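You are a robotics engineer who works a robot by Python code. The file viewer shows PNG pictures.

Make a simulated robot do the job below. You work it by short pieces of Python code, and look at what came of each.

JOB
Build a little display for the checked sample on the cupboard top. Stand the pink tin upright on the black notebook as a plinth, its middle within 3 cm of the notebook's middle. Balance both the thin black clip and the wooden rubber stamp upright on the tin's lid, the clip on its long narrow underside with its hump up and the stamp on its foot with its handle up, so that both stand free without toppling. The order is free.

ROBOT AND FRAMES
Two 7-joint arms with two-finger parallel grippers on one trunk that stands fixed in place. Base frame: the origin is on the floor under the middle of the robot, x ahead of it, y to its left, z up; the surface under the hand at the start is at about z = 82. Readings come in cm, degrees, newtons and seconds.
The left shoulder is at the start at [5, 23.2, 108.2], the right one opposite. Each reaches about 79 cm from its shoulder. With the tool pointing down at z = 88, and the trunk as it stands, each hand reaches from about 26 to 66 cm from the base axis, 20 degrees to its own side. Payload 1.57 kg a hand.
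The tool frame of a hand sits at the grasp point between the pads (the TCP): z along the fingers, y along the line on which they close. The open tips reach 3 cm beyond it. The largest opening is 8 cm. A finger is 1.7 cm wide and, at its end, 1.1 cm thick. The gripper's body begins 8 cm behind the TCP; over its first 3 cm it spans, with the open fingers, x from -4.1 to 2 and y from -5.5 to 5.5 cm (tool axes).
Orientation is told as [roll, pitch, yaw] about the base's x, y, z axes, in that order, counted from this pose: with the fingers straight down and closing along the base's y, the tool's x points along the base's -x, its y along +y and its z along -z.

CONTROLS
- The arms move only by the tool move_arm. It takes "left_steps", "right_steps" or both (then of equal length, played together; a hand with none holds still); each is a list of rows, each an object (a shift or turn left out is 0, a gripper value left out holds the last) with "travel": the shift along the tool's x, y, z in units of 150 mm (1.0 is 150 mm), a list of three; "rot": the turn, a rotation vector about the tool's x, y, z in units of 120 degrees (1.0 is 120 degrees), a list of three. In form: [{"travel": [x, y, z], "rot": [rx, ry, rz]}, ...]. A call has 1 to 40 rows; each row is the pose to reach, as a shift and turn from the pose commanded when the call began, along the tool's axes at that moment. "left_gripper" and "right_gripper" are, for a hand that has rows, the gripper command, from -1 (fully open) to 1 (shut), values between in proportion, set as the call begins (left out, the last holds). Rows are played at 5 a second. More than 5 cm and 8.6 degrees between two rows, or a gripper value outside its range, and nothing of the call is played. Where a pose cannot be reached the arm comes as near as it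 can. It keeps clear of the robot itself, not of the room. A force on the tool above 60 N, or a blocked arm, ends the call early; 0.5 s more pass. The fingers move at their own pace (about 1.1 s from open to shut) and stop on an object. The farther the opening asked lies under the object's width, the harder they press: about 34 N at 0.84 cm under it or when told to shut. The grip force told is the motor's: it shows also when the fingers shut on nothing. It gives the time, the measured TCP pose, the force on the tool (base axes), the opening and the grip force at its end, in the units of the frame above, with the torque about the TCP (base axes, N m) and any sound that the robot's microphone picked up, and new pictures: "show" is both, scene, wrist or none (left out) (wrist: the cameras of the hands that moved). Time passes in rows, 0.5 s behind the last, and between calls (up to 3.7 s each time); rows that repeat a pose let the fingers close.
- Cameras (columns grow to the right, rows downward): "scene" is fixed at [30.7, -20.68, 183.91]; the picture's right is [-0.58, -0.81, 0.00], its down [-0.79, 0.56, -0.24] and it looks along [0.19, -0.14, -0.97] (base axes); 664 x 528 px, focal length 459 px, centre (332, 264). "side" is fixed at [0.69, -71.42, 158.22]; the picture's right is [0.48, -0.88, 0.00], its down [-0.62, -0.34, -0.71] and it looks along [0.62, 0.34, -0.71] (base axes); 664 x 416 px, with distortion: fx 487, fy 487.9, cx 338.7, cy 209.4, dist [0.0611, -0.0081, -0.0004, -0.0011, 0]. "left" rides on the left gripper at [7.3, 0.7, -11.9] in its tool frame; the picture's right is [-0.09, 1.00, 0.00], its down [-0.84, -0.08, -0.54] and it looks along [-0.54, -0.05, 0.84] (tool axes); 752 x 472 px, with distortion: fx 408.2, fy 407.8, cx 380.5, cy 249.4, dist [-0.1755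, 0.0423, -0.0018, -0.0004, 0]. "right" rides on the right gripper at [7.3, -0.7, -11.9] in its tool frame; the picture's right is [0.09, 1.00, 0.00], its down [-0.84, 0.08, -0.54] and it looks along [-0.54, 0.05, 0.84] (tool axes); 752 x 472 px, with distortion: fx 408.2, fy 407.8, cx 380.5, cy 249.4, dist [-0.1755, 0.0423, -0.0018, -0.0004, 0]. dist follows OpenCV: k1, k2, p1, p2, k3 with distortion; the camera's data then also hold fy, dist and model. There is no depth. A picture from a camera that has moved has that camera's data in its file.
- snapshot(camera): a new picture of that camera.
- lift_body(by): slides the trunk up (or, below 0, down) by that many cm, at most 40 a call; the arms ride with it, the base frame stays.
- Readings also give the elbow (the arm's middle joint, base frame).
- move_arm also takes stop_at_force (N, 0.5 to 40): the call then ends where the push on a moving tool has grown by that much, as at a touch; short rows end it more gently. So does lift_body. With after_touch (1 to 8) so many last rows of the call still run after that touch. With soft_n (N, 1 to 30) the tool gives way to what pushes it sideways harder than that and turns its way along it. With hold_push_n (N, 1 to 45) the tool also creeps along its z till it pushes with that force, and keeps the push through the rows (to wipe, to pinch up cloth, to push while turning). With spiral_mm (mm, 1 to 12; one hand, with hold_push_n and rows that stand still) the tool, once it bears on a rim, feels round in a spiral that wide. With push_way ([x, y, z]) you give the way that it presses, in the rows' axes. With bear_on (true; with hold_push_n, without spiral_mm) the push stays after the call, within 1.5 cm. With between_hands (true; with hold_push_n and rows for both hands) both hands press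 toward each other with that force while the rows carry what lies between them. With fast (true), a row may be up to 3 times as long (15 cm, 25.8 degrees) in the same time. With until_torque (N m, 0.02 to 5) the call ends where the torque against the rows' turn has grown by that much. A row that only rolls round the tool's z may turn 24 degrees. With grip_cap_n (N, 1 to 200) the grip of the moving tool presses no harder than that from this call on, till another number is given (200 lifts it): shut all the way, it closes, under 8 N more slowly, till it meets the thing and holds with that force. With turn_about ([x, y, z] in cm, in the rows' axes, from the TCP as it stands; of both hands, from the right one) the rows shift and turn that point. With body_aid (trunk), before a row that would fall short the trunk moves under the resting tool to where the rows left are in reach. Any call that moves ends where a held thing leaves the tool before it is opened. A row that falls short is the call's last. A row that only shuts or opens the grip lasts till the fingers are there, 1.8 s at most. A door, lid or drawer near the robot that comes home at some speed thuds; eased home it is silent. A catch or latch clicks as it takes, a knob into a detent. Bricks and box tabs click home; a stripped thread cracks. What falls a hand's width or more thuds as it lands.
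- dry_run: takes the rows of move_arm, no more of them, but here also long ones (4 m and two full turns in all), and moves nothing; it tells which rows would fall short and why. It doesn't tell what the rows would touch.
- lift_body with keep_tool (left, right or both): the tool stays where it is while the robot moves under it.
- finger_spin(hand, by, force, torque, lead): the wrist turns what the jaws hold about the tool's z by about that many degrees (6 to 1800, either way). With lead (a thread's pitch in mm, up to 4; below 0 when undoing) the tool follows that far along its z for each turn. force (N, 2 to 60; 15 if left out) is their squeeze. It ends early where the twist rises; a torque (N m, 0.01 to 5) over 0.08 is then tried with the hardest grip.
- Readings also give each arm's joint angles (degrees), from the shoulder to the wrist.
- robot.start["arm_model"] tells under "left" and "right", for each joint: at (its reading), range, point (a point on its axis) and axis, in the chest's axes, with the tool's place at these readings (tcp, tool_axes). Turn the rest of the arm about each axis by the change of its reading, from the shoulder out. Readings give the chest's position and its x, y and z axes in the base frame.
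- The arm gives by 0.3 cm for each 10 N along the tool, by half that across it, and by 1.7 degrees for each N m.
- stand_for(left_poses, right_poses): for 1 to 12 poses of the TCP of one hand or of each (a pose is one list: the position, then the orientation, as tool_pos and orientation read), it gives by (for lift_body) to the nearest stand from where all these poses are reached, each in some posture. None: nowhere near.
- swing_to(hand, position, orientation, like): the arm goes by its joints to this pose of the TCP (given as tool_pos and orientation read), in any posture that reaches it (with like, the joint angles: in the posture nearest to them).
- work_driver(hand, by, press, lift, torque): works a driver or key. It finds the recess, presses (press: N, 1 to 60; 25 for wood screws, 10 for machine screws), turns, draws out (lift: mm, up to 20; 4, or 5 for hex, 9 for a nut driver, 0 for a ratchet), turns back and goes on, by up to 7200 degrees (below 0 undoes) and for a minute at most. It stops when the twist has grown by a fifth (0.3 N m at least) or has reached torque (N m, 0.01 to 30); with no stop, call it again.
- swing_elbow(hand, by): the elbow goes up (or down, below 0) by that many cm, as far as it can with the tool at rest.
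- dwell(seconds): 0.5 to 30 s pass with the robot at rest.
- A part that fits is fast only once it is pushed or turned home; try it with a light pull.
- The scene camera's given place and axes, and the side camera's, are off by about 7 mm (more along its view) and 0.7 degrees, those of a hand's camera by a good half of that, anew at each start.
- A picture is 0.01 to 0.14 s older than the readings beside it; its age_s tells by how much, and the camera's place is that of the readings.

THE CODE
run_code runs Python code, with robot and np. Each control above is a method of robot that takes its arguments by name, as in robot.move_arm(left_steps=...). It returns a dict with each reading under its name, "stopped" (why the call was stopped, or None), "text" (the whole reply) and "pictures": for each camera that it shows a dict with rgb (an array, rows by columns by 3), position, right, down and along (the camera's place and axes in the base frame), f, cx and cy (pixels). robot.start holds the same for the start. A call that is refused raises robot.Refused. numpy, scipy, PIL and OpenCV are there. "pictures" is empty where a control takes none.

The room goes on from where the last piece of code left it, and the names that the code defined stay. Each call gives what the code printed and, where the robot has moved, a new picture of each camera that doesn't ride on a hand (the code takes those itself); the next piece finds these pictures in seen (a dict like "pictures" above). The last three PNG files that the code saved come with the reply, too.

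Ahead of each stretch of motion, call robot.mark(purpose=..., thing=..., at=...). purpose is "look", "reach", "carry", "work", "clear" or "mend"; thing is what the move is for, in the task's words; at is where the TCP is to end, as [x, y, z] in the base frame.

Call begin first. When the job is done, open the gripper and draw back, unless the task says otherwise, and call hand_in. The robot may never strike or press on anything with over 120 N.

Request:
begin()

```text
The code runs in /workdir/runs/start0.
time_s: 0.0
left_tool_pos: [40.83, -4.15, 117.1]
left_orientation: [0.0, 0.1, 0.1]
left_force: [-0.5, 0.1, -0.1]
left_ft_torque: [-0.02, 0.01, -0.02]
left_width: 8.02
left_grasp_force: 0.0
left_joint angles: [125.3, -5.9, -80.5, 50.4, -64.2, 115.2, -114.7]
left_elbow: [28.61, 18.04, 125.36]
right_tool_pos: [31.25, -33.16, 121.16]
right_orientation: [0.0, 0.0, 0.0]
right_force: [0.1, -0.2, 0.4]
right_ft_torque: [0.0, 0.02, 0.01]
right_width: 8.01
right_grasp_force: 0.0
right_joint angles: [-3.5, 134.0, 37.8, 89.2, -41.3, 113.6, -153.0]
right_elbow: [8.08, -43.62, 129.37]
trunk travel left (down, up): [-25.0, 19.3]
chest position: [0.0, -0.06, 108.22]
chest axes: [[1.0, 0.0, 0.0], [0.0, 1.0, 0.0], [0.0, 0.0, 1.0]]
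at 0 s; pictures: scene, side
```

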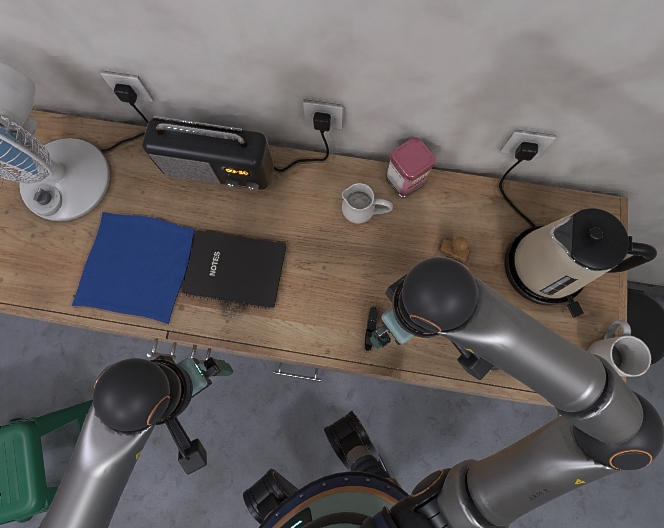

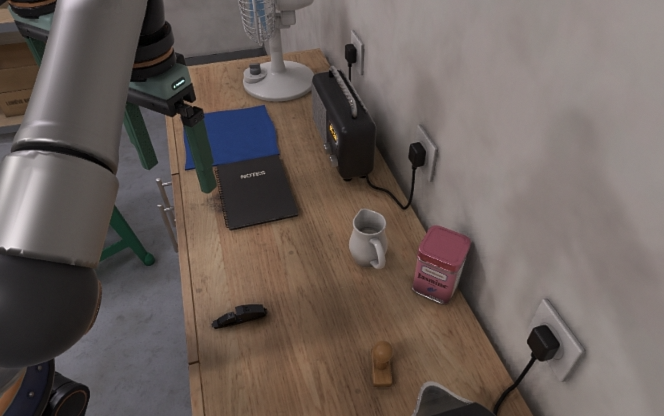

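```python
import cv2, json
from PIL import Image
print({k:v for k,v in robot.start.items() if k not in('pictures','text')})
P={}
for c in ['scene','side','left','right']:
    r=robot.snapshot(camera=c)
    P[c]=r['pictures'][c]
    print(c,{k:v for k,v in P[c].items() if k!='rgb'})
def save(name,img,box=None,s=1):
    if box is not None:
        img=img[box[1]:box[3],box[0]:box[2]]
    if s!=1: img=cv2.resize(img,None,fx=s,fy=s,interpolation=cv2.INTER_CUBIC)
    Image.fromarray(img).save(name)
save('a.png',P['scene']['rgb'],(160,110,520,380),3)
save('b.png',P['side']['rgb'],(180,130,520,416),3)
save('c.png',np.vstack([P['left']['rgb'],P['right']['rgb']]))
```

```text
{'stopped': None, 'time_s': 0.0, 'left_tool_pos': [40.83, -4.15, 117.1], 'left_orientation': [0.0, 0.1, 0.1], 'left_force': [-0.5, 0.1, -0.1], 'left_ft_torque': [-0.02, 0.01, -0.02], 'left_width': 8.02, 'left_grasp_force': 0.0, 'left_joint angles': [125.3, -5.9, -80.5, 50.4, -64.2, 115.2, -114.7], 'left_elbow': [28.61, 18.04, 125.36], 'right_tool_pos': [31.25, -33.16, 121.16], 'right_orientation': [0.0, 0.0, 0.0], 'right_force': [0.1, -0.2, 0.4], 'right_ft_torque': [0.0, 0.02, 0.01], 'right_width': 8.01, 'right_grasp_force': 0.0, 'right_joint angles': [-3.5, 134.0, 37.8, 89.2, -41.3, 113.6, -153.0], 'right_elbow': [8.08, -43.62, 129.37], 'trunk travel left (down, up)': [-25.0, 19.3], 'chest position': [0.0, -0.06, 108.22], 'chest axes': [[1.0, 0.0, 0.0], [0.0, 1.0, 0.0], [0.0, 0.0, 1.0]], 'arm_model': {'left': {'at': [125.27, -5.89, -80.5, 50.44, -64.17, 115.16, -114.72], 'range': [[-66.0, 170.0], [-23.0, 147.0], [-147.0, 147.0], [2.0, 144.0], [-164.0, 164.0], [-115.0, 115.0], [-172.0, 172.0]], 'point': [[5.0, 16.77, 0.0], [5.0, 23.21, 0.0], [12.18, 22.3, 5.07], [28.56, 18.23, 17.07], [33.51, 11.83, 21.73],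 [40.88, -4.1, 29.96], [40.87, -4.1, 24.46]], 'axis': [[0.0, -1.0, 0.0], [-0.5774, 0.0, 0.8165], [-0.8122, 0.1025, -0.5743], [0.5556, -0.1642, -0.8151], [-0.3802, 0.8216, -0.4247], [0.9076, 0.4198, -0.0003], [0.0005, -0.0003, 1.0]], 'slides': [False, False, False, False, False, False, False], 'tcp': [40.87, -4.09, 8.96], 'tool_axes': [[-1.0, -0.0017, 0.0005], [-0.0017, 1.0, 0.0003], [-0.0005, 0.0003, -1.0]]}, 'right': {'at': [-3.47, 134.02, 37.77, 89.25, -41.28, 113.62, -153.0], 'range': [[-66.0, 170.0], [-23.0, 147.0], [-147.0, 147.0], [2.0, 144.0], [-164.0, 164.0], [-115.0, 115.0], [-172.0, 172.0]], 'point': [[5.0, -16.77, 0.0], [5.0, -23.21, 0.0], [5.37, -29.56, 6.13], [7.87, -43.54, 21.21], [15.38, -41.19, 26.24], [31.19, -33.12, 34.01], [31.19, -33.12, 28.51]], 'axis': [[0.0, -1.0, 0.0], [-0.9982, 0.0, 0.0606], [0.0421, -0.7191, 0.6936], [-0.5769, 0.5493, 0.6045], [0.8162, 0.4162, 0.4008], [-0.4543, 0.8908, 0.0001], [0.0, 0.0002, -1.0]], 'slides': [False, False, False, False, False, False, False], 'tcp': [31.2, -33.12, 13.01], 'tool_axes': [[-1.0, -0.0003, 0.0], [-0.0003, 1.0, 0.0002], [0.0, 0.0002, -1.0]]}}}
scene {'position': array([ 30.7 , -20.68, 183.91]), 'right': array([-0.5795, -0.815 ,  0.    ]), 'down': array([-0.7918,  0.563 , -0.2366]), 'along': array([ 0.1928, -0.1371, -0.9716]), 'f': 459.0, 'cx': 332.0, 'cy': 264.0, 'age_s': 0.019}
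side {'position': array([  0.69, -71.42, 158.22]), 'right': array([ 0.4767, -0.8791,  0.    ]), 'down': array([-0.6226, -0.3376, -0.706 ]), 'along': array([ 0.6206,  0.3365, -0.7082]), 'f': 487.0, 'cx': 338.7, 'cy': 209.4, 'fy': 487.9, 'dist': array([ 0.0611, -0.0081, -0.0004, -0.0011,  0.    ]), 'model': 'radial', 'age_s': 0.026}
left {'position': array([ 33.55,  -3.43, 129.03]), 'right': array([0.0917, 0.9958, 0.0019]), 'down': array([ 0.8373, -0.0781,  0.541 ]), 'along': array([ 0.5389, -0.0481, -0.841 ]), 'f': 408.2, 'cx': 380.5, 'cy': 249.4, 'fy': 407.8, 'dist': array([-0.1755,  0.0423, -0.0018, -0.0004,  0.    ]), 'model': 'radial', 'age_s': 0.036}
right {'position': array([ 23.91, -33.91, 133.17]), 'right': array([-9.200e-02,  9.957e-01, -8.000e-04]), 'down': array([0.8374, 0.0777, 0.5411]), 'along': array([ 0.5388,  0.049 , -0.8409]), 'f': 408.2, 'cx': 380.5, 'cy': 249.4, 'fy': 407.8, 'dist': array([-0.1755,  0.0423, -0.0018, -0.0004,  0.    ]), 'model': 'radial', 'age_s': 0.019}
at 0 s; pictures: a.png, b.png, c.png
```

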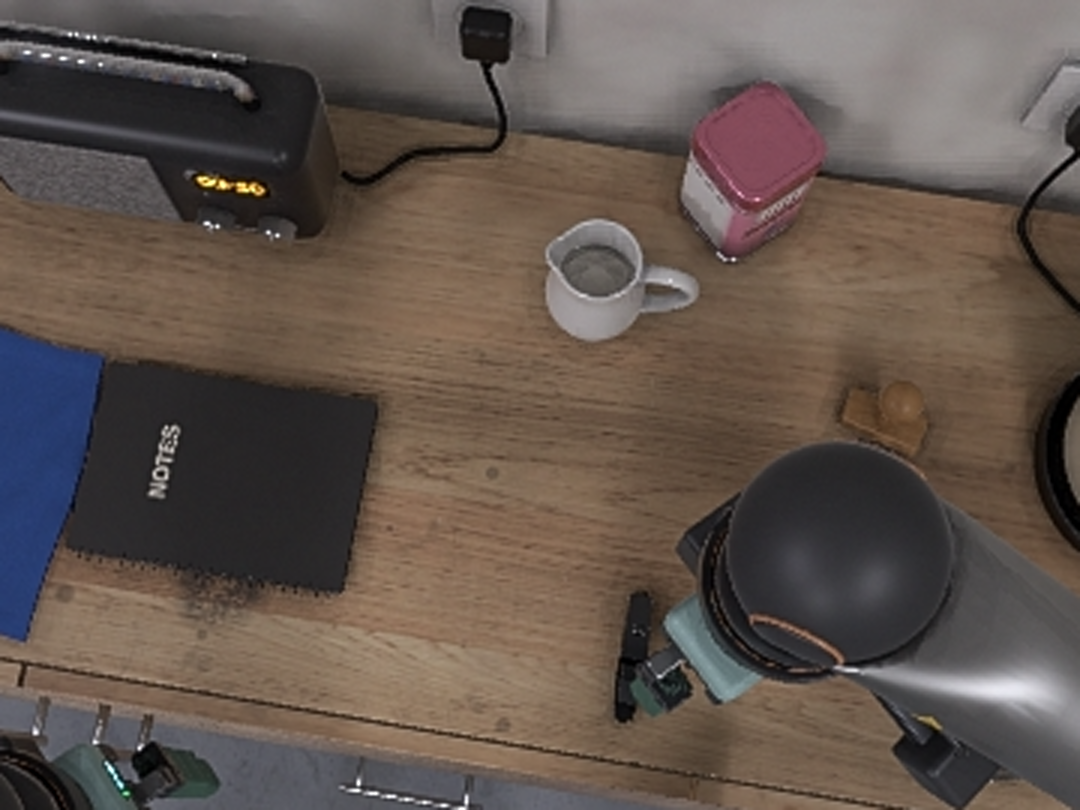

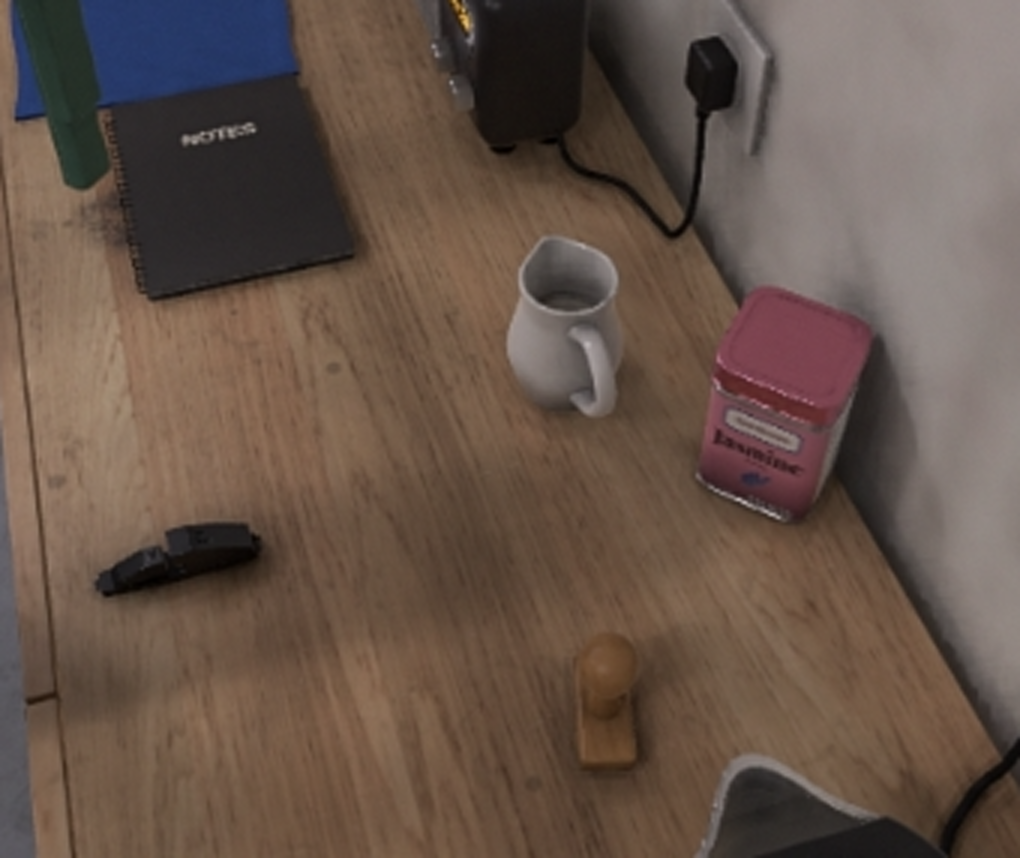

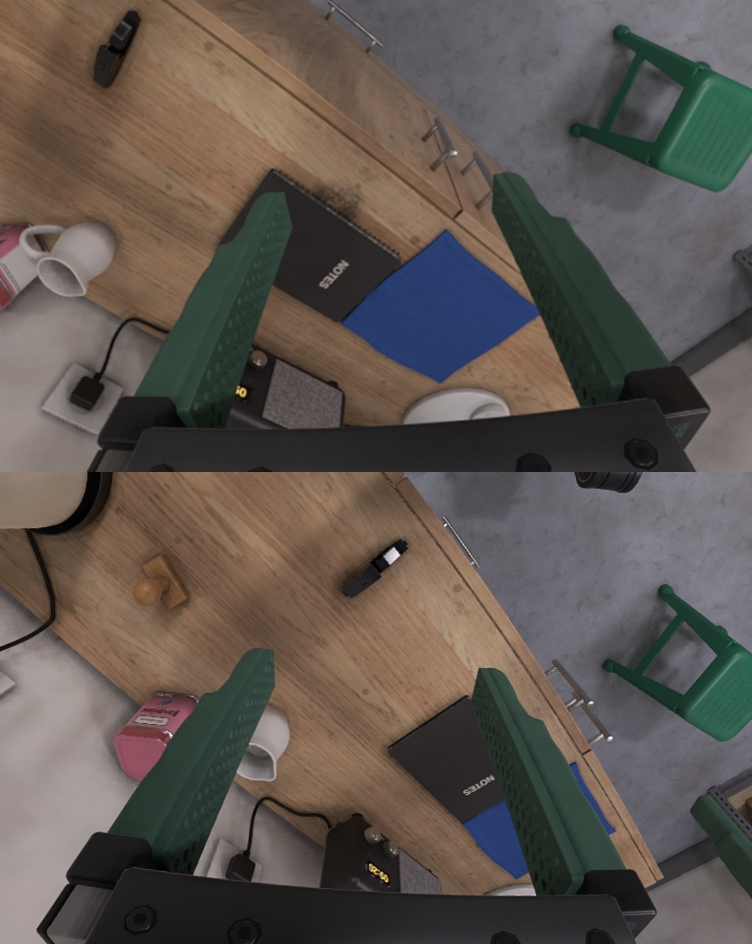

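```python
def crop(img,cx,cy,w,h,s):
    x0=int(cx-w/2);y0=int(cy-h/2)
    M=np.array([[s,0,-x0*s+(s-1)/2],[0,s,-y0*s+(s-1)/2]],float)
    return cv2.warpAffine(img,M,(w*s,h*s),flags=cv2.INTER_CUBIC)
def gam(img,g=0.6): return (255*(img/255.)**g).astype(np.uint8)
def ray(p,u,v):
    K=np.array([[p['f'],0,p['cx']],[0,p.get('fy',p['f']),p['cy']],[0,0,1]],float)
    d=np.array(p.get('dist',np.zeros(5)),float)
    xy=cv2.undistortPointsIter(np.array([[[u,v]]],float),K,d,None,None,(cv2.TERM_CRITERIA_COUNT|cv2.TERM_CRITERIA_EPS,100,1e-10))[0,0]
    r=xy[0]*np.array(p['right'])+xy[1]*np.array(p['down'])+np.array(p['along'])
    return np.array(p['position'],float),r/np.linalg.norm(r)
def onz(p,u,v,z):
    o,r=ray(p,u,v); return o+r*(z-o[2])/r[2]
def proj(p,X):
    X=np.atleast_2d(np.array(X,float))-np.array(p['position'])
    R=np.array([p['right'],p['down'],p['along']])
    K=np.array([[p['f'],0,p['cx']],[0,p.get('fy',p['f']),p['cy']],[0,0,1]],float)
    d=np.array(p.get('dist',np.zeros(5)),float)
    return cv2.projectPoints((R@X.T).T.copy(),np.zeros(3),np.zeros(3),K,d)[0][:,0]
def tri(obs):
    A=np.zeros((3,3));b=np.zeros(3);rs=[]
    for p,u,v in obs:
        o,r=ray(p,u,v);M=np.eye(3)-np.outer(r,r);A+=M;b+=M@o;rs.append((o,M))
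    X=np.linalg.solve(A,b)
    return X.round(2),[round(float(np.linalg.norm(M@(X-o))),2) for o,M in rs]
def gridcrop(img,cx,cy,w,h,s,g=0.7,step=10):
    im=gam(crop(img,cx,cy,w,h,s),g).copy()
    x0=int(cx-w/2);y0=int(cy-h/2)
    for x in range((x0//step+1)*step,x0+w,step):
        X=int((x-x0)*s+(s-1)/2);cv2.line(im,(X,0),(X,8),(255,255,0),1);cv2.putText(im,str(x),(X-12,20),0,0.38,(255,255,0),1)
        for y in range((y0//step+1)*step,y0+h,step):
            cv2.circle(im,(X,int((y-y0)*s+(s-1)/2)),1,(0,255,255),-1)
    for y in range((y0//step+1)*step,y0+h,step):
        Y=int((y-y0)*s+(s-1)/2);cv2.line(im,(0,Y),(8,Y),(255,255,0),1);cv2.putText(im,str(y),(10,Y+4),0,0.38,(255,255,0),1)
    return im
def sheet(name,ims,n=2):
    rows=[np.hstack(ims[i:i+n]) for i in range(0,len(ims),n)]
    Image.fromarray(np.vstack(rows)).save(name)
sheet('a.png',[gridcrop(P['scene']['rgb'],372,329,90,90,6,.5),gridcrop(P['side']['rgb'],240,316,90,90,6,.5),gridcrop(P['left']['rgb'],117,48,90,90,6,.5),gridcrop(P['right']['rgb'],376,96,90,90,6,.5)])
sheet('b.png',[gridcrop(P['scene']['rgb'],412,167,100,100,6),gridcrop(P['side']['rgb'],443,265,100,100,6),gridcrop(P['left']['rgb'],50,265,100,100,6),gridcrop(P['right']['rgb'],155,262,100,100,6)])
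sheet('c.png',[gridcrop(P['scene']['rgb'],455,250,70,70,7),gridcrop(P['side']['rgb'],382,363,70,70,7),gridcrop(P['right']['rgb'],160,110,70,70,7)],3)
```

```text
at 0 s; pictures: a.png, b.png, c.png
```

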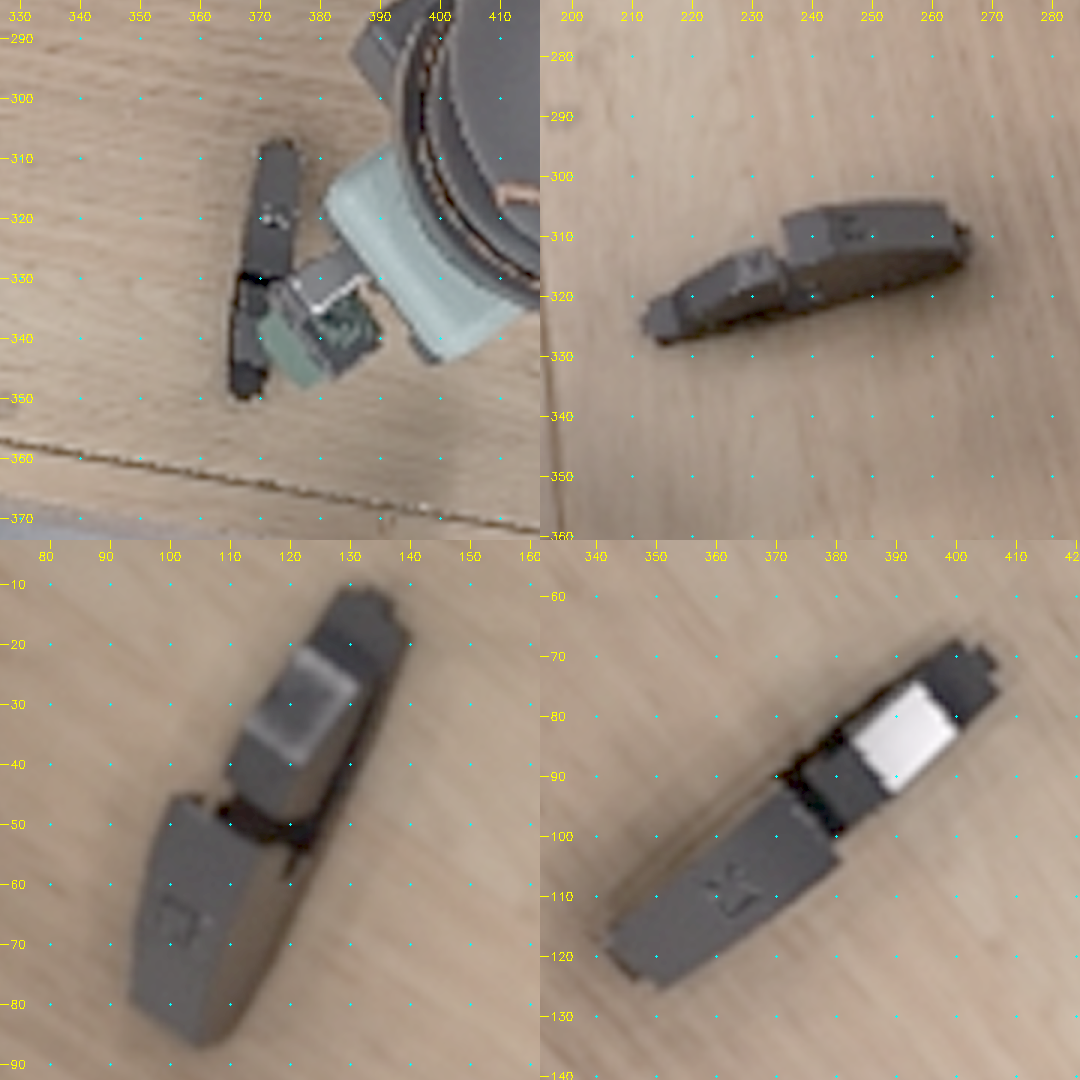

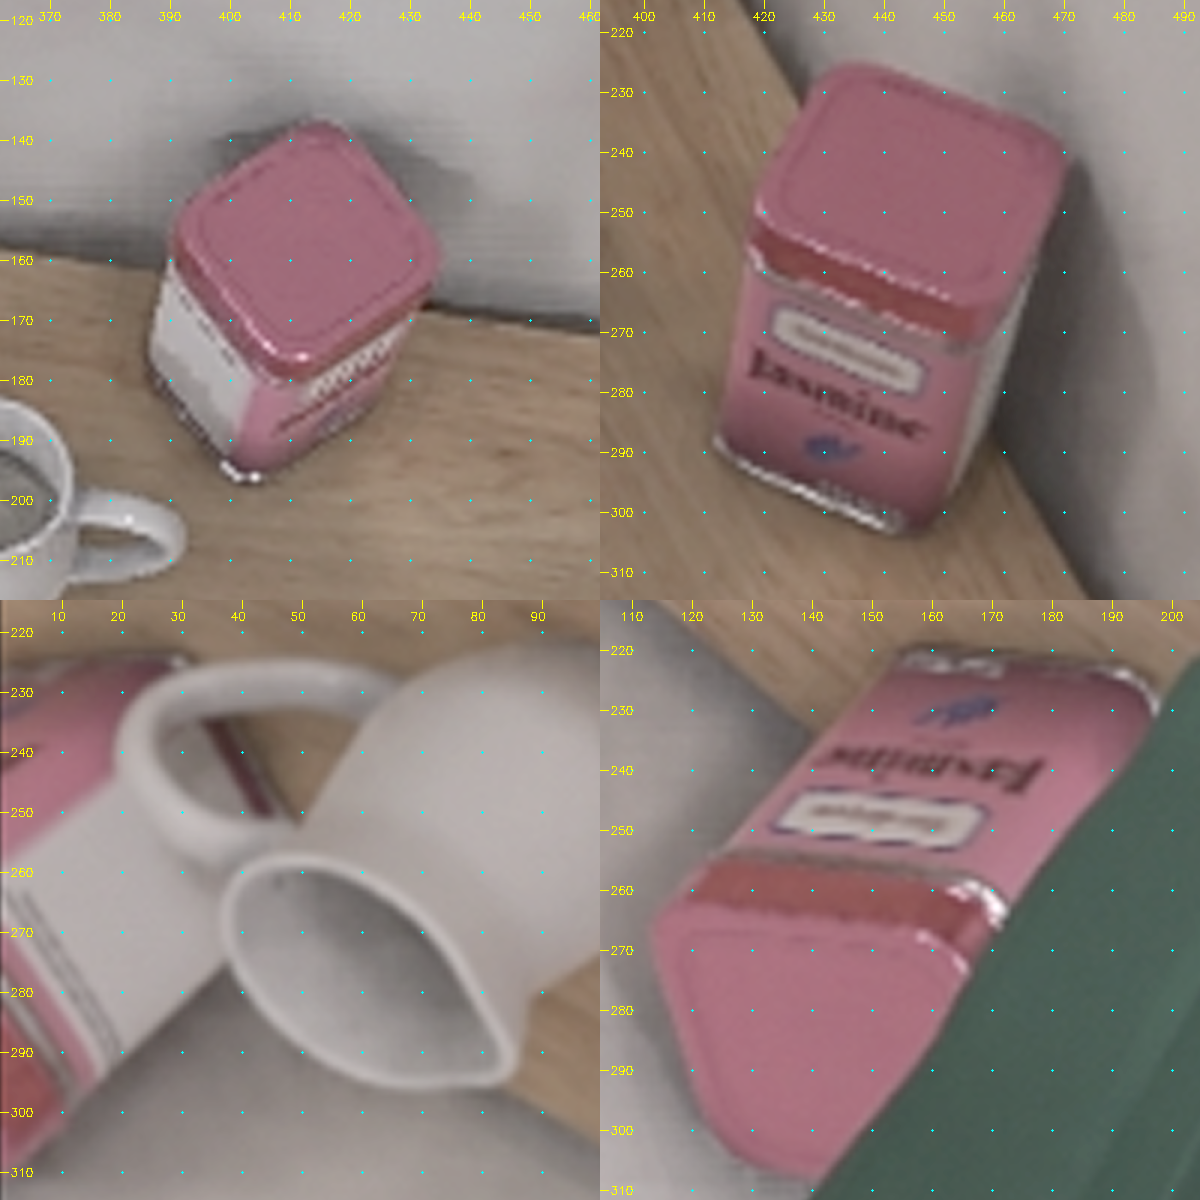

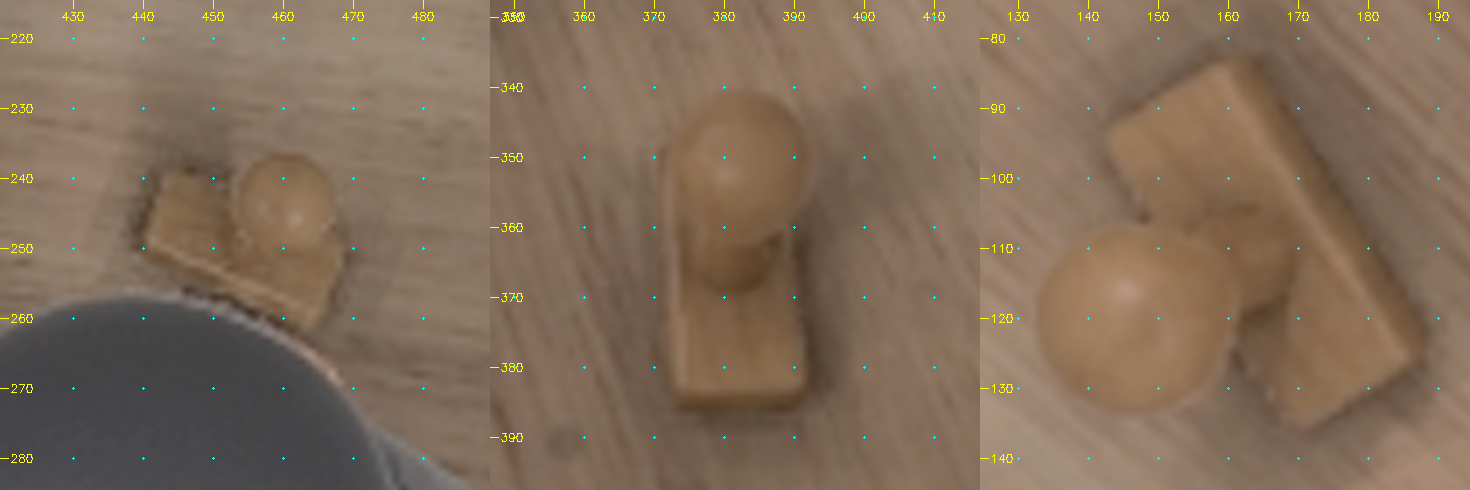

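```python
S,D,L,Rr=P['scene'],P['side'],P['left'],P['right']
print('ball',tri([(S,460,243.5),(D,382.5,351.5),(Rr,146.5,120)]))
print('stamp c1',tri([(S,463,261),(D,373,383),(Rr,160,83.5)]))
print('stamp c2',tri([(S,469,250),(D,391.5,383),(Rr,142,94)]))
print('stamp c3',tri([(S,440,249),(D,372,348.5),(Rr,186.5,125)]))
print('stamp c4',tri([(S,444,238.5),(Rr,170,136)]))
print('clip logo',tri([(S,372,320),(D,246.5,308.5),(L,101.5,66.5),(Rr,362.5,109)]))
print('clip near end',tri([(S,367.2,350),(D,212,326),(L,134,11),(Rr,405.5,70)]))
print('clip far end',tri([(S,373.5,308),(D,263,308),(L,99,83),(Rr,346.5,120.5)]))
print('tin lid c',tri([(S,412.5,156.5),(D,444,245)]))
print('tin front corner',tri([(S,411.5,176),(D,419,249),(Rr,164.5,274)]))
print('tin bottom corner',tri([(S,402.5,197),(D,412,289),(Rr,197,228)]))
sheet('a.png',[gridcrop(S['rgb'],235,270,120,120,5),gridcrop(D['rgb'],256,190,120,120,5),gridcrop(L['rgb'],310,245,200,200,3,step=20),gridcrop(Rr['rgb'],450,290,150,150,4,step=20)])
```

```text
ball (array([ 37.23, -59.29,  89.13]), [0.18, 0.03, 0.16])
stamp c1 (array([ 34.04, -59.34,  84.46]), [0.35, 0.12, 0.27])
stamp c2 (array([ 35.29, -61.9 ,  84.68]), [0.3, 0.16, 0.18])
stamp c3 (array([ 39.18, -56.69,  84.48]), [0.18, 0.17, 0.19])
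stamp c4 (array([ 40.45, -58.76,  85.02]), [0.2, 0.2])
clip logo (array([ 35.36, -34.46,  85.11]), [0.15, 0.29, 0.33, 0.54])
clip near end (array([ 30.73, -29.99,  82.75]), [0.07, 0.21, 0.4, 0.43])
clip far end (array([ 37.24, -36.38,  83.97]), [0.09, 0.32, 0.44, 0.47])
tin lid c (array([ 57.84, -61.08,  94.14]), [0.05, 0.05])
tin front corner (array([ 54.29, -57.75,  94.96]), [0.14, 0.08, 0.16])
tin bottom corner (array([ 54.34, -57.75,  83.52]), [0.2, 0.1, 0.17])
at 0 s; pictures: a.png
```

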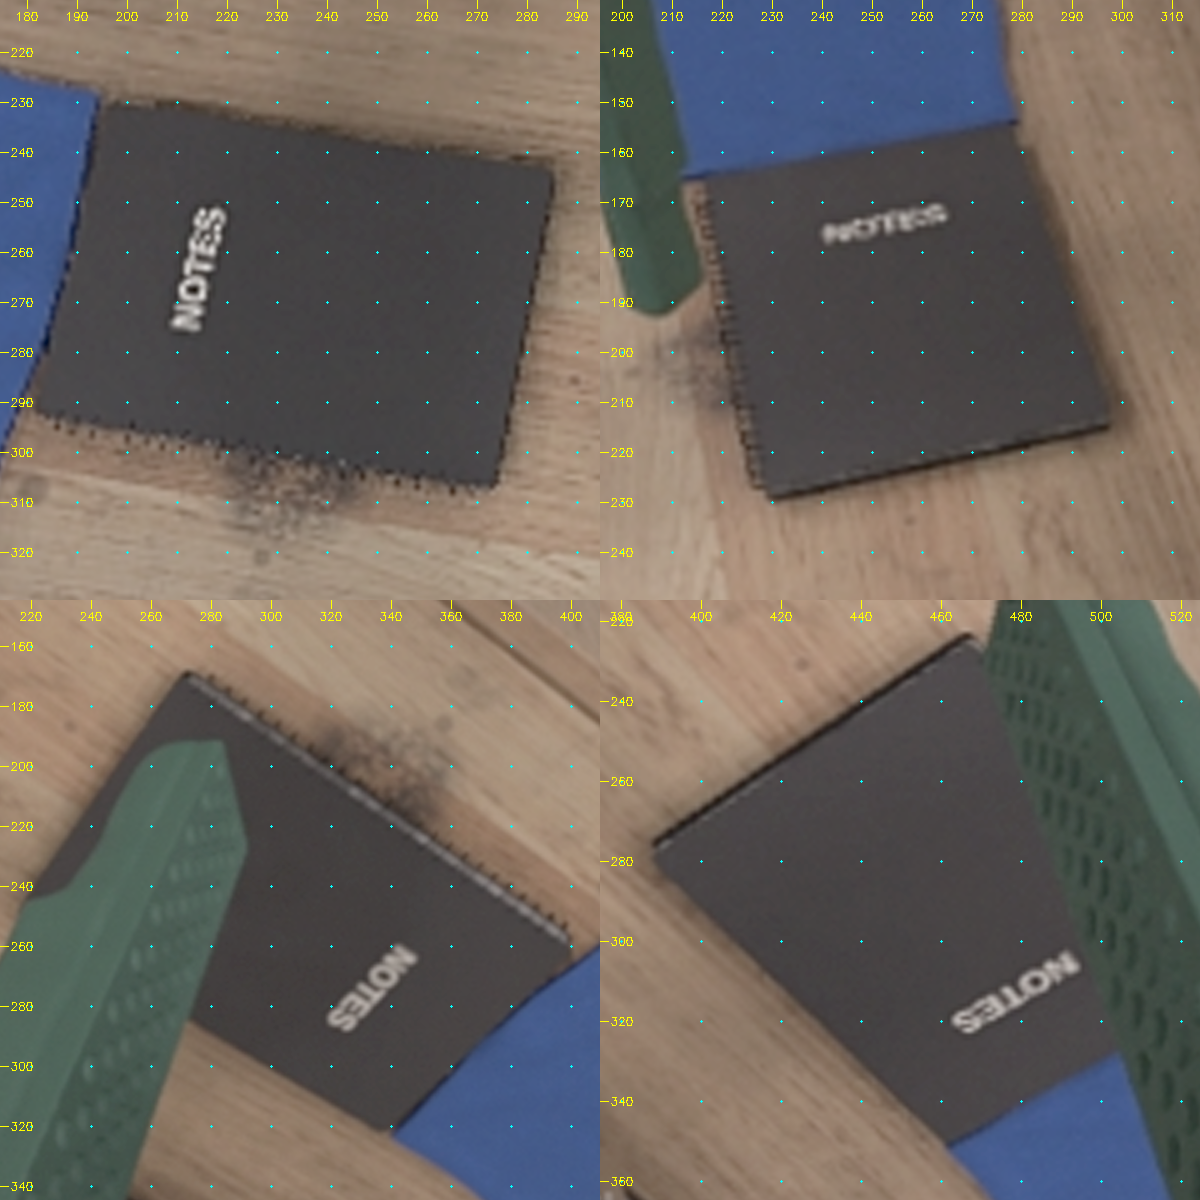

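```python
print('nb1',tri([(S,274,307),(D,229.5,228.5),(L,272,170.5),(Rr,467,224.5)]))
print('nb2',tri([(S,285.3,243.5),(D,297.5,214),(Rr,388,278)]))
print('nb3',tri([(S,193.5,230.5),(D,279,154.5),(L,339,322),(Rr,461.5,351)]))
print('nb4',tri([(S,181.5,291),(D,216,165.5),(L,399.5,260)]))
print('NOTES',tri([(S,214.3,263.5),(D,252.5,174.5),(L,333.5,274),(Rr,478.5,313)]))
def ortho(p,z,x0=10,x1=90,y0=-85,y1=20,s=8):
    xs=np.arange(x1,x0,-1/s);ys=np.arange(y1,y0,-1/s)
    X,Y=np.meshgrid(xs,ys,indexing='ij')
    uv=proj(p,np.c_[X.ravel(),Y.ravel(),np.full(X.size,z)]).reshape(X.shape+(2,)).astype(np.float32)
    im=cv2.remap(p['rgb'],uv[...,0],uv[...,1],cv2.INTER_CUBIC)
    return im
def ogrid(im,x0=10,x1=90,y0=-85,y1=20,s=8,st=10):
    im=im.copy()
    for x in range(int(np.ceil(x0/st)*st),int(x1)+1,st):
        cv2.putText(im,str(x),(2,int((x1-x)*s)+4),0,0.4,(255,255,0),1)
        for y in range(int(np.ceil(y0/st)*st),int(y1)+1,st):
            cv2.circle(im,(int((y1-y)*s),int((x1-x)*s)),1,(0,255,255),-1)
    for y in range(int(np.ceil(y0/st)*st),int(y1)+1,st): cv2.putText(im,str(y),(int((y1-y)*s)-10,12),0,0.4,(255,255,0),1)
    return im
sheet('a.png',[ogrid(ortho(p,82.5)) for p in (S,D,L,Rr)])
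```

```text
nb1 (array([ 50.57, -18.62,  82.91]), [0.4, 0.34, 0.46, 0.56])
nb2 (array([ 60.55, -29.12,  83.8 ]), [0.19, 0.15, 0.31])
nb3 (array([ 76.16, -13.87,  82.73]), [0.5, 0.32, 0.29, 0.73])
nb4 (array([64.78, -3.83, 83.74]), [0.28, 0.18, 0.3])
NOTES (array([ 66.35, -13.29,  83.51]), [0.26, 0.36, 0.42, 0.66])
at 0 s; pictures: a.png
```

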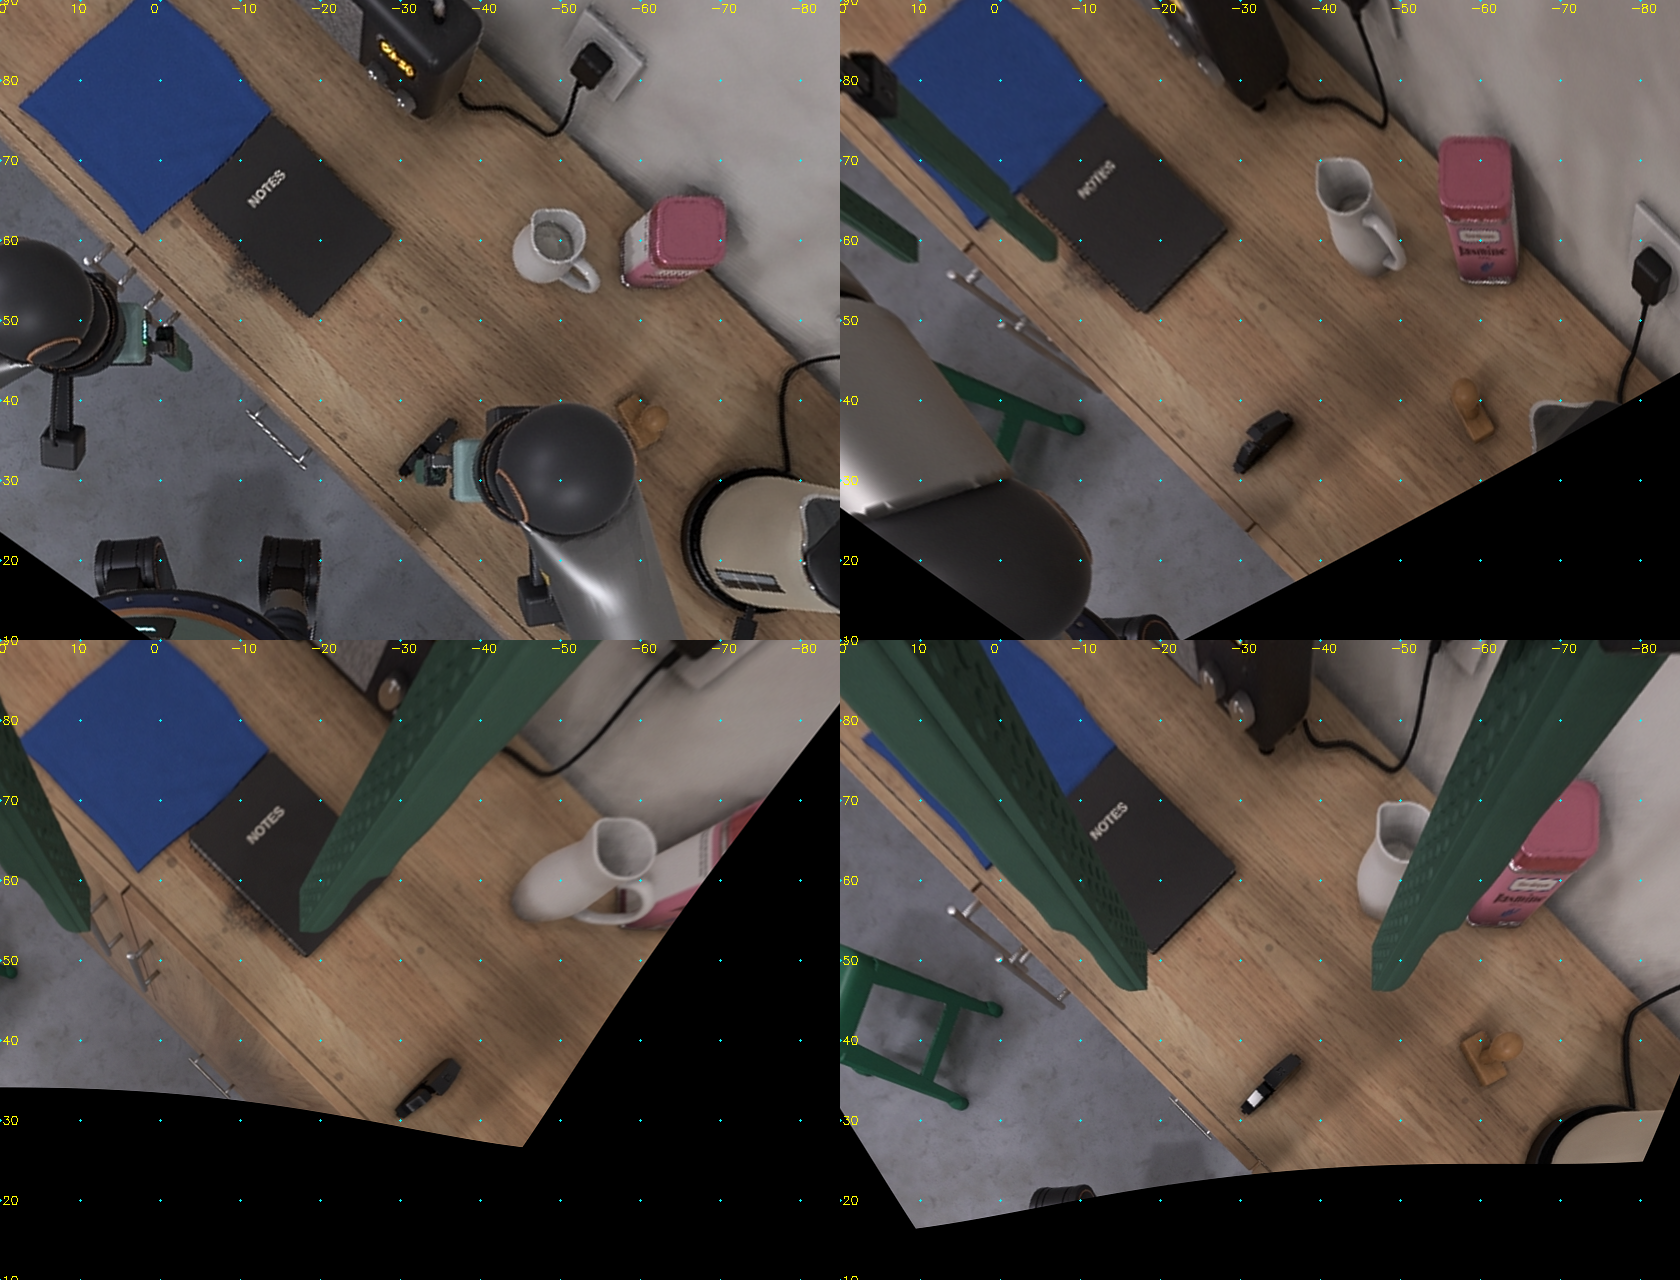

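```python
from scipy.optimize import least_squares
from scipy.spatial.transform import Rotation as Rot
def hp(im,s1=1.0,s2=6):
    g=cv2.cvtColor(im,cv2.COLOR_RGB2GRAY).astype(np.float32)
    g=np.log(g+10)
    return cv2.GaussianBlur(g,(0,0),s1)-cv2.GaussianBlur(g,(0,0),s2)
def woodmask(im):
    f=cv2.GaussianBlur(im,(0,0),2).astype(float)
    return ((f[...,0]>f[...,2]*1.22)&(f[...,0]>f[...,1]*1.1)&(f[...,0]<f[...,1]*1.45)&(f[...,1]>f[...,2]*1.08)&(f[...,0]>60))
def matches(pa,pb,z=82.8,half=22,srch=16,step=22,thr=0.6,box=(10,90,-85,20),s=8):
    x0,x1,y0,y1=box
    A=ortho(pa,z,x0,x1,y0,y1,s);B=ortho(pb,z,x0,x1,y0,y1,s)
    a=hp(A);b=hp(B);ma=woodmask(A);mb=woodmask(B);out=[]
    m=half+srch
    for i in range(m,a.shape[0]-m,step):
        for j in range(m,a.shape[1]-m,step):
            if ma[i-half-4:i+half+5,j-half-4:j+half+5].mean()<0.995: continue
            r=cv2.matchTemplate(b[i-m:i+m+1,j-m:j+m+1],a[i-half:i+half+1,j-half:j+half+1],cv2.TM_CCOEFF_NORMED)
            _,mx,_,(u,v)=cv2.minMaxLoc(r)
            if mx<thr or u in(0,2*srch) or v in (0,2*srch): continue
            i2,j2=i+v-srch,j+u-srch
            if mb[i2-half:i2+half+1,j2-half:j2+half+1].mean()<0.995: continue
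            w=r[v-1:v+2,u-1:u+2].astype(float)
            H=np.array([[w[1,2]-2*w[1,1]+w[1,0],(w[2,2]-w[2,0]-w[0,2]+w[0,0])/4],[0,w[2,1]-2*w[1,1]+w[0,1]]]);H[1,0]=H[0,1]
            if np.linalg.eigvalsh(-H)[0]<0.01: continue
            d=-np.linalg.solve(H,[(w[1,2]-w[1,0])/2,(w[2,1]-w[0,1])/2])
            if abs(d).max()>1.2: continue
            Xa=[x1-i/s,y1-j/s,z];Xb=[x1-(i2+d[1])/s,y1-(j2+d[0])/s,z]
            out.append((proj(pa,Xa)[0],proj(pb,Xb)[0],np.array(Xa),np.array(Xb),mx))
    return out
MM={}
for a,b in [('scene','side'),('scene','left'),('scene','right'),('side','left'),('side','right'),('left','right')]:
    MM[a,b]=matches(P[a],P[b])
    d=np.array([m[3]-m[2] for m in MM[a,b]])
    print(a,b,len(d),np.median(d,0).round(2) if len(d) else '',d.std(0).round(2) if len(d) else '')
sheet('a.png',[gridcrop(S['rgb'],325,115,70,70,7),gridcrop(D['rgb'],424,155,70,70,7),gridcrop(L['rgb'],83,396,98,98,5),gridcrop(S['rgb'],530,147,70,70,7),gridcrop(D['rgb'],555,338,98,98,5),gridcrop(Rr['rgb'],230,385,98,98,5)],3)
```

```text
scene side 105 [0.27 0.1  0.  ] [0.09 0.08 0.  ]
scene left 84 [-0.14  0.64  0.  ] [0.1  0.08 0.  ]
scene right 110 [ 0.1  -0.59  0.  ] [0.11 0.15 0.  ]
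side left 83 [-0.39  0.59  0.  ] [0.18 0.18 0.  ]
side right 110 [-0.13 -0.63  0.  ] [0.15 0.18 0.  ]
left right 73 [ 0.27 -1.24  0.  ] [0.11 0.13 0.  ]
at 0 s; pictures: a.png
```

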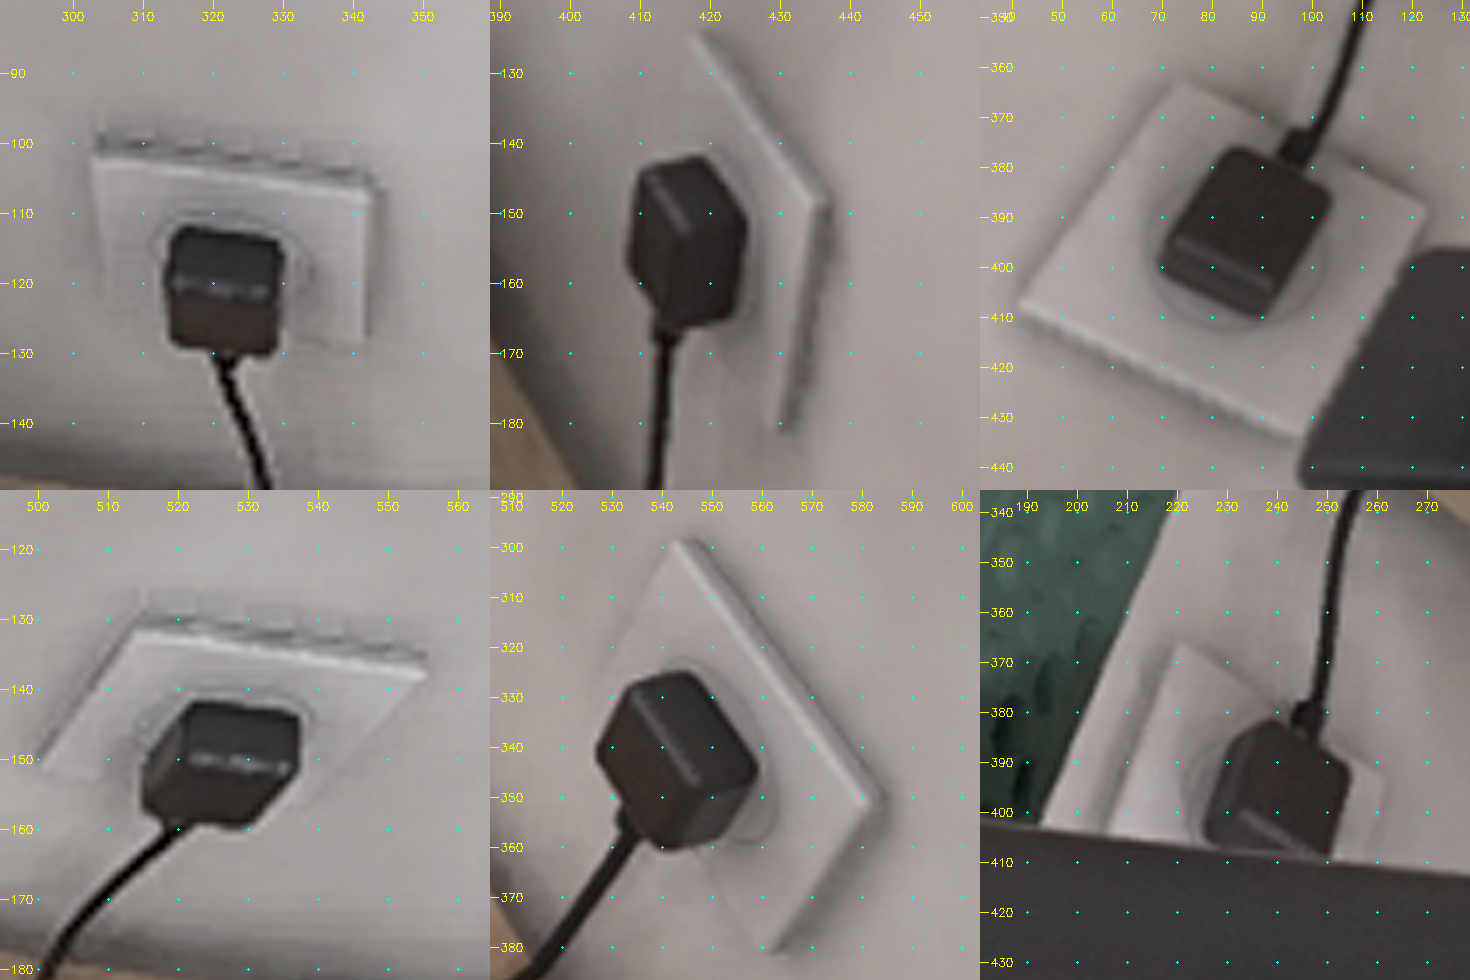

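```python
names=['scene','side','left','right']
def corr(p,c):
    R=np.array([p['right'],p['down'],p['along']],float).T
    U,_,Vt=np.linalg.svd(R);R=U@Vt
    R2=R@Rot.from_rotvec(np.radians(c[3:6])).as_matrix()
    q=dict(p);q['position']=np.array(p['position'])+R@c[:3];q['right'],q['down'],q['along']=R2.T
    return q
def und(p,uv):
    K=np.array([[p['f'],0,p['cx']],[0,p.get('fy',p['f']),p['cy']],[0,0,1]],float)
    d=np.array(p.get('dist',np.zeros(5)),float)
    xy=cv2.undistortPointsIter(np.array(uv,float).reshape(-1,1,2),K,d,None,None,(3,100,1e-10))[:,0]
    return np.c_[xy,np.ones(len(xy))]
def hit(q,n,z):
    r=n@np.array([q['right'],q['down'],q['along']]);o=q['position']
    return o+r*((z-o[2])/r[:,2])[:,None]
MU={k:(und(P[k[0]],[m[0] for m in v]),und(P[k[1]],[m[1] for m in v])) for k,v in MM.items()}
sig={'scene':[.35,.35,.6,.4,.4,.4],'side':[.35,.35,.6,.4,.4,.4],'left':[.2,.2,.3,.25,.25,.25],'right':[.2,.2,.3,.25,.25,.25]}
def res(x):
    Q={n:corr(P[n],x[6*i:6*i+6]) for i,n in enumerate(names)}
    r=[x[6*i:6*i+6]/sig[n] for i,n in enumerate(names)]
    for (a,b),(na,nb) in MU.items():
        e=(hit(Q[a],na,x[24])-hit(Q[b],nb,x[24]))[:,:2].ravel()/0.05
        r.append(e/np.sqrt(np.sqrt(1+e*e/4)))
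    return np.concatenate(r)
sol=least_squares(res,np.r_[np.zeros(24),82.8])
print(sol.x[:24].reshape(4,6).round(2),sol.x[24],np.sqrt(np.linalg.inv(sol.jac.T@sol.jac)[24,24]),sol.fun[24:].std())
C={n:sol.x[6*i:6*i+6] for i,n in enumerate(names)};ZT=sol.x[24]
S,D,L,Rr=[corr(P[n],C[n]) for n in names]
def allpts():
    print('ball',tri([(S,460,243.5),(D,382.5,351.5),(Rr,146.5,120)]))
    print('stamp c1',tri([(S,463,261),(D,373,383),(Rr,160,83.5)]))
    print('stamp c2',tri([(S,469,250),(D,391.5,383),(Rr,142,94)]))
    print('stamp c3',tri([(S,440,249),(D,372,348.5),(Rr,186.5,125)]))
    print('clip logo',tri([(S,372,320),(D,246.5,308.5),(L,101.5,66.5),(Rr,362.5,109)]))
    print('clip near end',tri([(S,367.2,350),(D,212,326),(L,134,11),(Rr,405.5,70)]))
    print('clip far end',tri([(S,373.5,308),(D,263,308),(L,99,83),(Rr,346.5,120.5)]))
    print('tin lid c',tri([(S,412.5,156.5),(D,444,245)]))
    print('tin front corner',tri([(S,411.5,176),(D,419,249),(Rr,164.5,274)]))
    print('nb1',tri([(S,274,307),(D,229.5,228.5),(L,272,170.5),(Rr,467,224.5)]))
    print('nb2',tri([(S,285.3,243.5),(D,297.5,214),(Rr,388,278)]))
    print('nb3',tri([(S,193.5,230.5),(D,279,154.5),(L,339,322),(Rr,461.5,351)]))
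    print('nb4',tri([(S,181.5,291),(D,216,165.5),(L,399.5,260)]))
    print('NOTES',tri([(S,214.3,263.5),(D,252.5,174.5),(L,333.5,274),(Rr,478.5,313)]))
    print('sock1',tri([(S,342,107.5),(D,434.5,148.5),(L,42,407)]),tri([(S,302.5,102),(D,417,125)]))
    print('sock2',tri([(S,513.5,132),(D,542.5,299.5)]),tri([(S,555.5,138),(D,581.5,351)]))
allpts()
```

```text
[[ 0.1  -0.22  0.19 -0.08 -0.14  0.22]
 [-0.1   0.11  0.61 -0.01  0.01  0.25]
 [-0.43 -0.02  0.03 -0.35 -0.06 -0.11]
 [ 0.46  0.09 -0.14 -0.02  0.24 -0.09]] 82.86260512599256 0.3282849706153143 0.7558841966509622
ball (array([ 37.37, -59.06,  88.78]), [0.02, 0.04, 0.02])
stamp c1 (array([ 34.17, -59.08,  84.12]), [0.18, 0.07, 0.14])
stamp c2 (array([ 35.42, -61.65,  84.35]), [0.14, 0.09, 0.06])
stamp c3 (array([ 39.34, -56.44,  84.1 ]), [0.02, 0.12, 0.12])
clip logo (array([ 35.42, -34.31,  85.52]), [0.05, 0.09, 0.11, 0.04])
clip near end (array([ 30.83, -29.86,  83.22]), [0.09, 0.09, 0.1, 0.12])
clip far end (array([ 37.29, -36.21,  84.37]), [0.07, 0.02, 0.04, 0.04])
tin lid c (array([ 57.85, -60.97,  93.92]), [0.07, 0.07])
tin front corner (array([ 54.5 , -57.55,  94.61]), [0.32, 0.15, 0.44])
nb1 (array([ 50.49, -18.61,  83.44]), [0.21, 0.03, 0.17, 0.07])
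nb2 (array([ 60.82, -28.79,  83.44]), [0.16, 0.13, 0.14])
nb3 (array([ 75.93, -13.9 ,  83.21]), [0.35, 0.19, 0.19, 0.11])
nb4 (array([64.88, -4.08, 83.91]), [0.21, 0.13, 0.15])
NOTES (array([ 66.17, -13.33,  84.01]), [0.03, 0.04, 0.02, 0.07])
sock1 (array([ 72.3 , -52.68, 101.67]), [0.03, 0.03, 0.02]) (array([ 77.99, -46.99, 101.5 ]), [0.03, 0.03])
sock2 (array([ 48.15, -77.18, 101.4 ]), [0.02, 0.02]) (array([ 42.32, -82.84, 101.77]), [0.05, 0.05])
at 0 s; pictures: none, as the robot has not moved
```

```python
def rrect(cx,cy,wx,wy,r,yaw,z,n=10):
    pts=[]
    for k,(sx,sy) in enumerate([(1,1),(-1,1),(-1,-1),(1,-1)]):
        for a in np.linspace(k*90,k*90+90,n):
            pts.append([sx*(wx/2-r)+r*np.cos(np.radians(a)),sy*(wy/2-r)+r*np.sin(np.radians(a))])
    pts=np.array(pts);c,s=np.cos(np.radians(yaw)),np.sin(np.radians(yaw))
    return np.c_[cx+c*pts[:,0]-s*pts[:,1],cy+s*pts[:,0]+c*pts[:,1],np.full(len(pts),z)]
def over(p,cx,cy,w,h,s,curves,g=0.7,step=10):
    im=gridcrop(p['rgb'],cx,cy,w,h,s,g,step);x0=int(cx-w/2);y0=int(cy-h/2)
    for X in curves:
        uv=(proj(p,X)-[x0,y0])*s+(s-1)/2
        cv2.polylines(im,[np.round(uv*16).astype(np.int32)],True,(0,255,0),1,cv2.LINE_AA,4)
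    return im
def sd(uv,poly):
    poly=cv2.convexHull(poly.astype(np.float32))[:,0].astype(float)
    a=poly;b=np.roll(poly,-1,0);d=b-a;l=np.linalg.norm(d,axis=1);ok=l>1e-4;a=a[ok];d=d[ok]/l[ok,None]
    n=np.c_[d[:,1],-d[:,0]]
    if ((poly.mean(0)-a[0])@n[0])>0:n=-n
    return ((uv[:,None]-a[None])*n[None]).sum(2).max(1)
def silpts(p,model,feat,rng=3.0,n=120):
    # strongest edge of feat along the normals of the model's outline
    h=cv2.convexHull(proj(p,model).astype(np.float32))[:,0].astype(float);h=np.vstack([h,h[:1]])
    t=np.r_[0,np.cumsum(np.linalg.norm(np.diff(h,axis=0),axis=1))];ts=np.linspace(0,t[-1],n,endpoint=False)
    q=np.c_[np.interp(ts,t,h[:,0]),np.interp(ts,t,h[:,1])];tg=np.roll(q,-1,0)-np.roll(q,1,0);tg/=np.linalg.norm(tg,axis=1)[:,None]
    nr=np.c_[tg[:,1],-tg[:,0]]
    if ((q-q.mean(0))*nr).sum()<0:nr=-nr
    o=np.arange(-rng,rng+.01,.1);out=[]
    from scipy.ndimage import map_coordinates
    for a,b in zip(q,nr):
        pp=a+o[:,None]*b;v=map_coordinates(feat,[pp[:,1],pp[:,0]],order=3,prefilter=False);g=-np.gradient(v);k=g.argmax()
        if 0<k<len(o)-1: out.append([*pp[k],g[k]])
    return np.array(out)
def tinc(x): return [rrect(x[0],x[1],x[2],x[3],x[4],x[5],x[6]),rrect(x[0],x[1],x[2],x[3],x[4],x[5],x[6]-1.5),rrect(x[0],x[1],x[2]-.1,x[3]-.1,x[4],x[5],ZT)]
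xt=[57.85,-60.97,7.2,7.2,1.2,0,94.0]
sheet('a.png',[over(S,412,167,80,80,7,tinc(xt)),over(D,443,265,80,80,7,tinc(xt)),over(Rr,155,262,112,112,5,tinc(xt))],3)
```

```text
at 0 s; pictures: a.png
```

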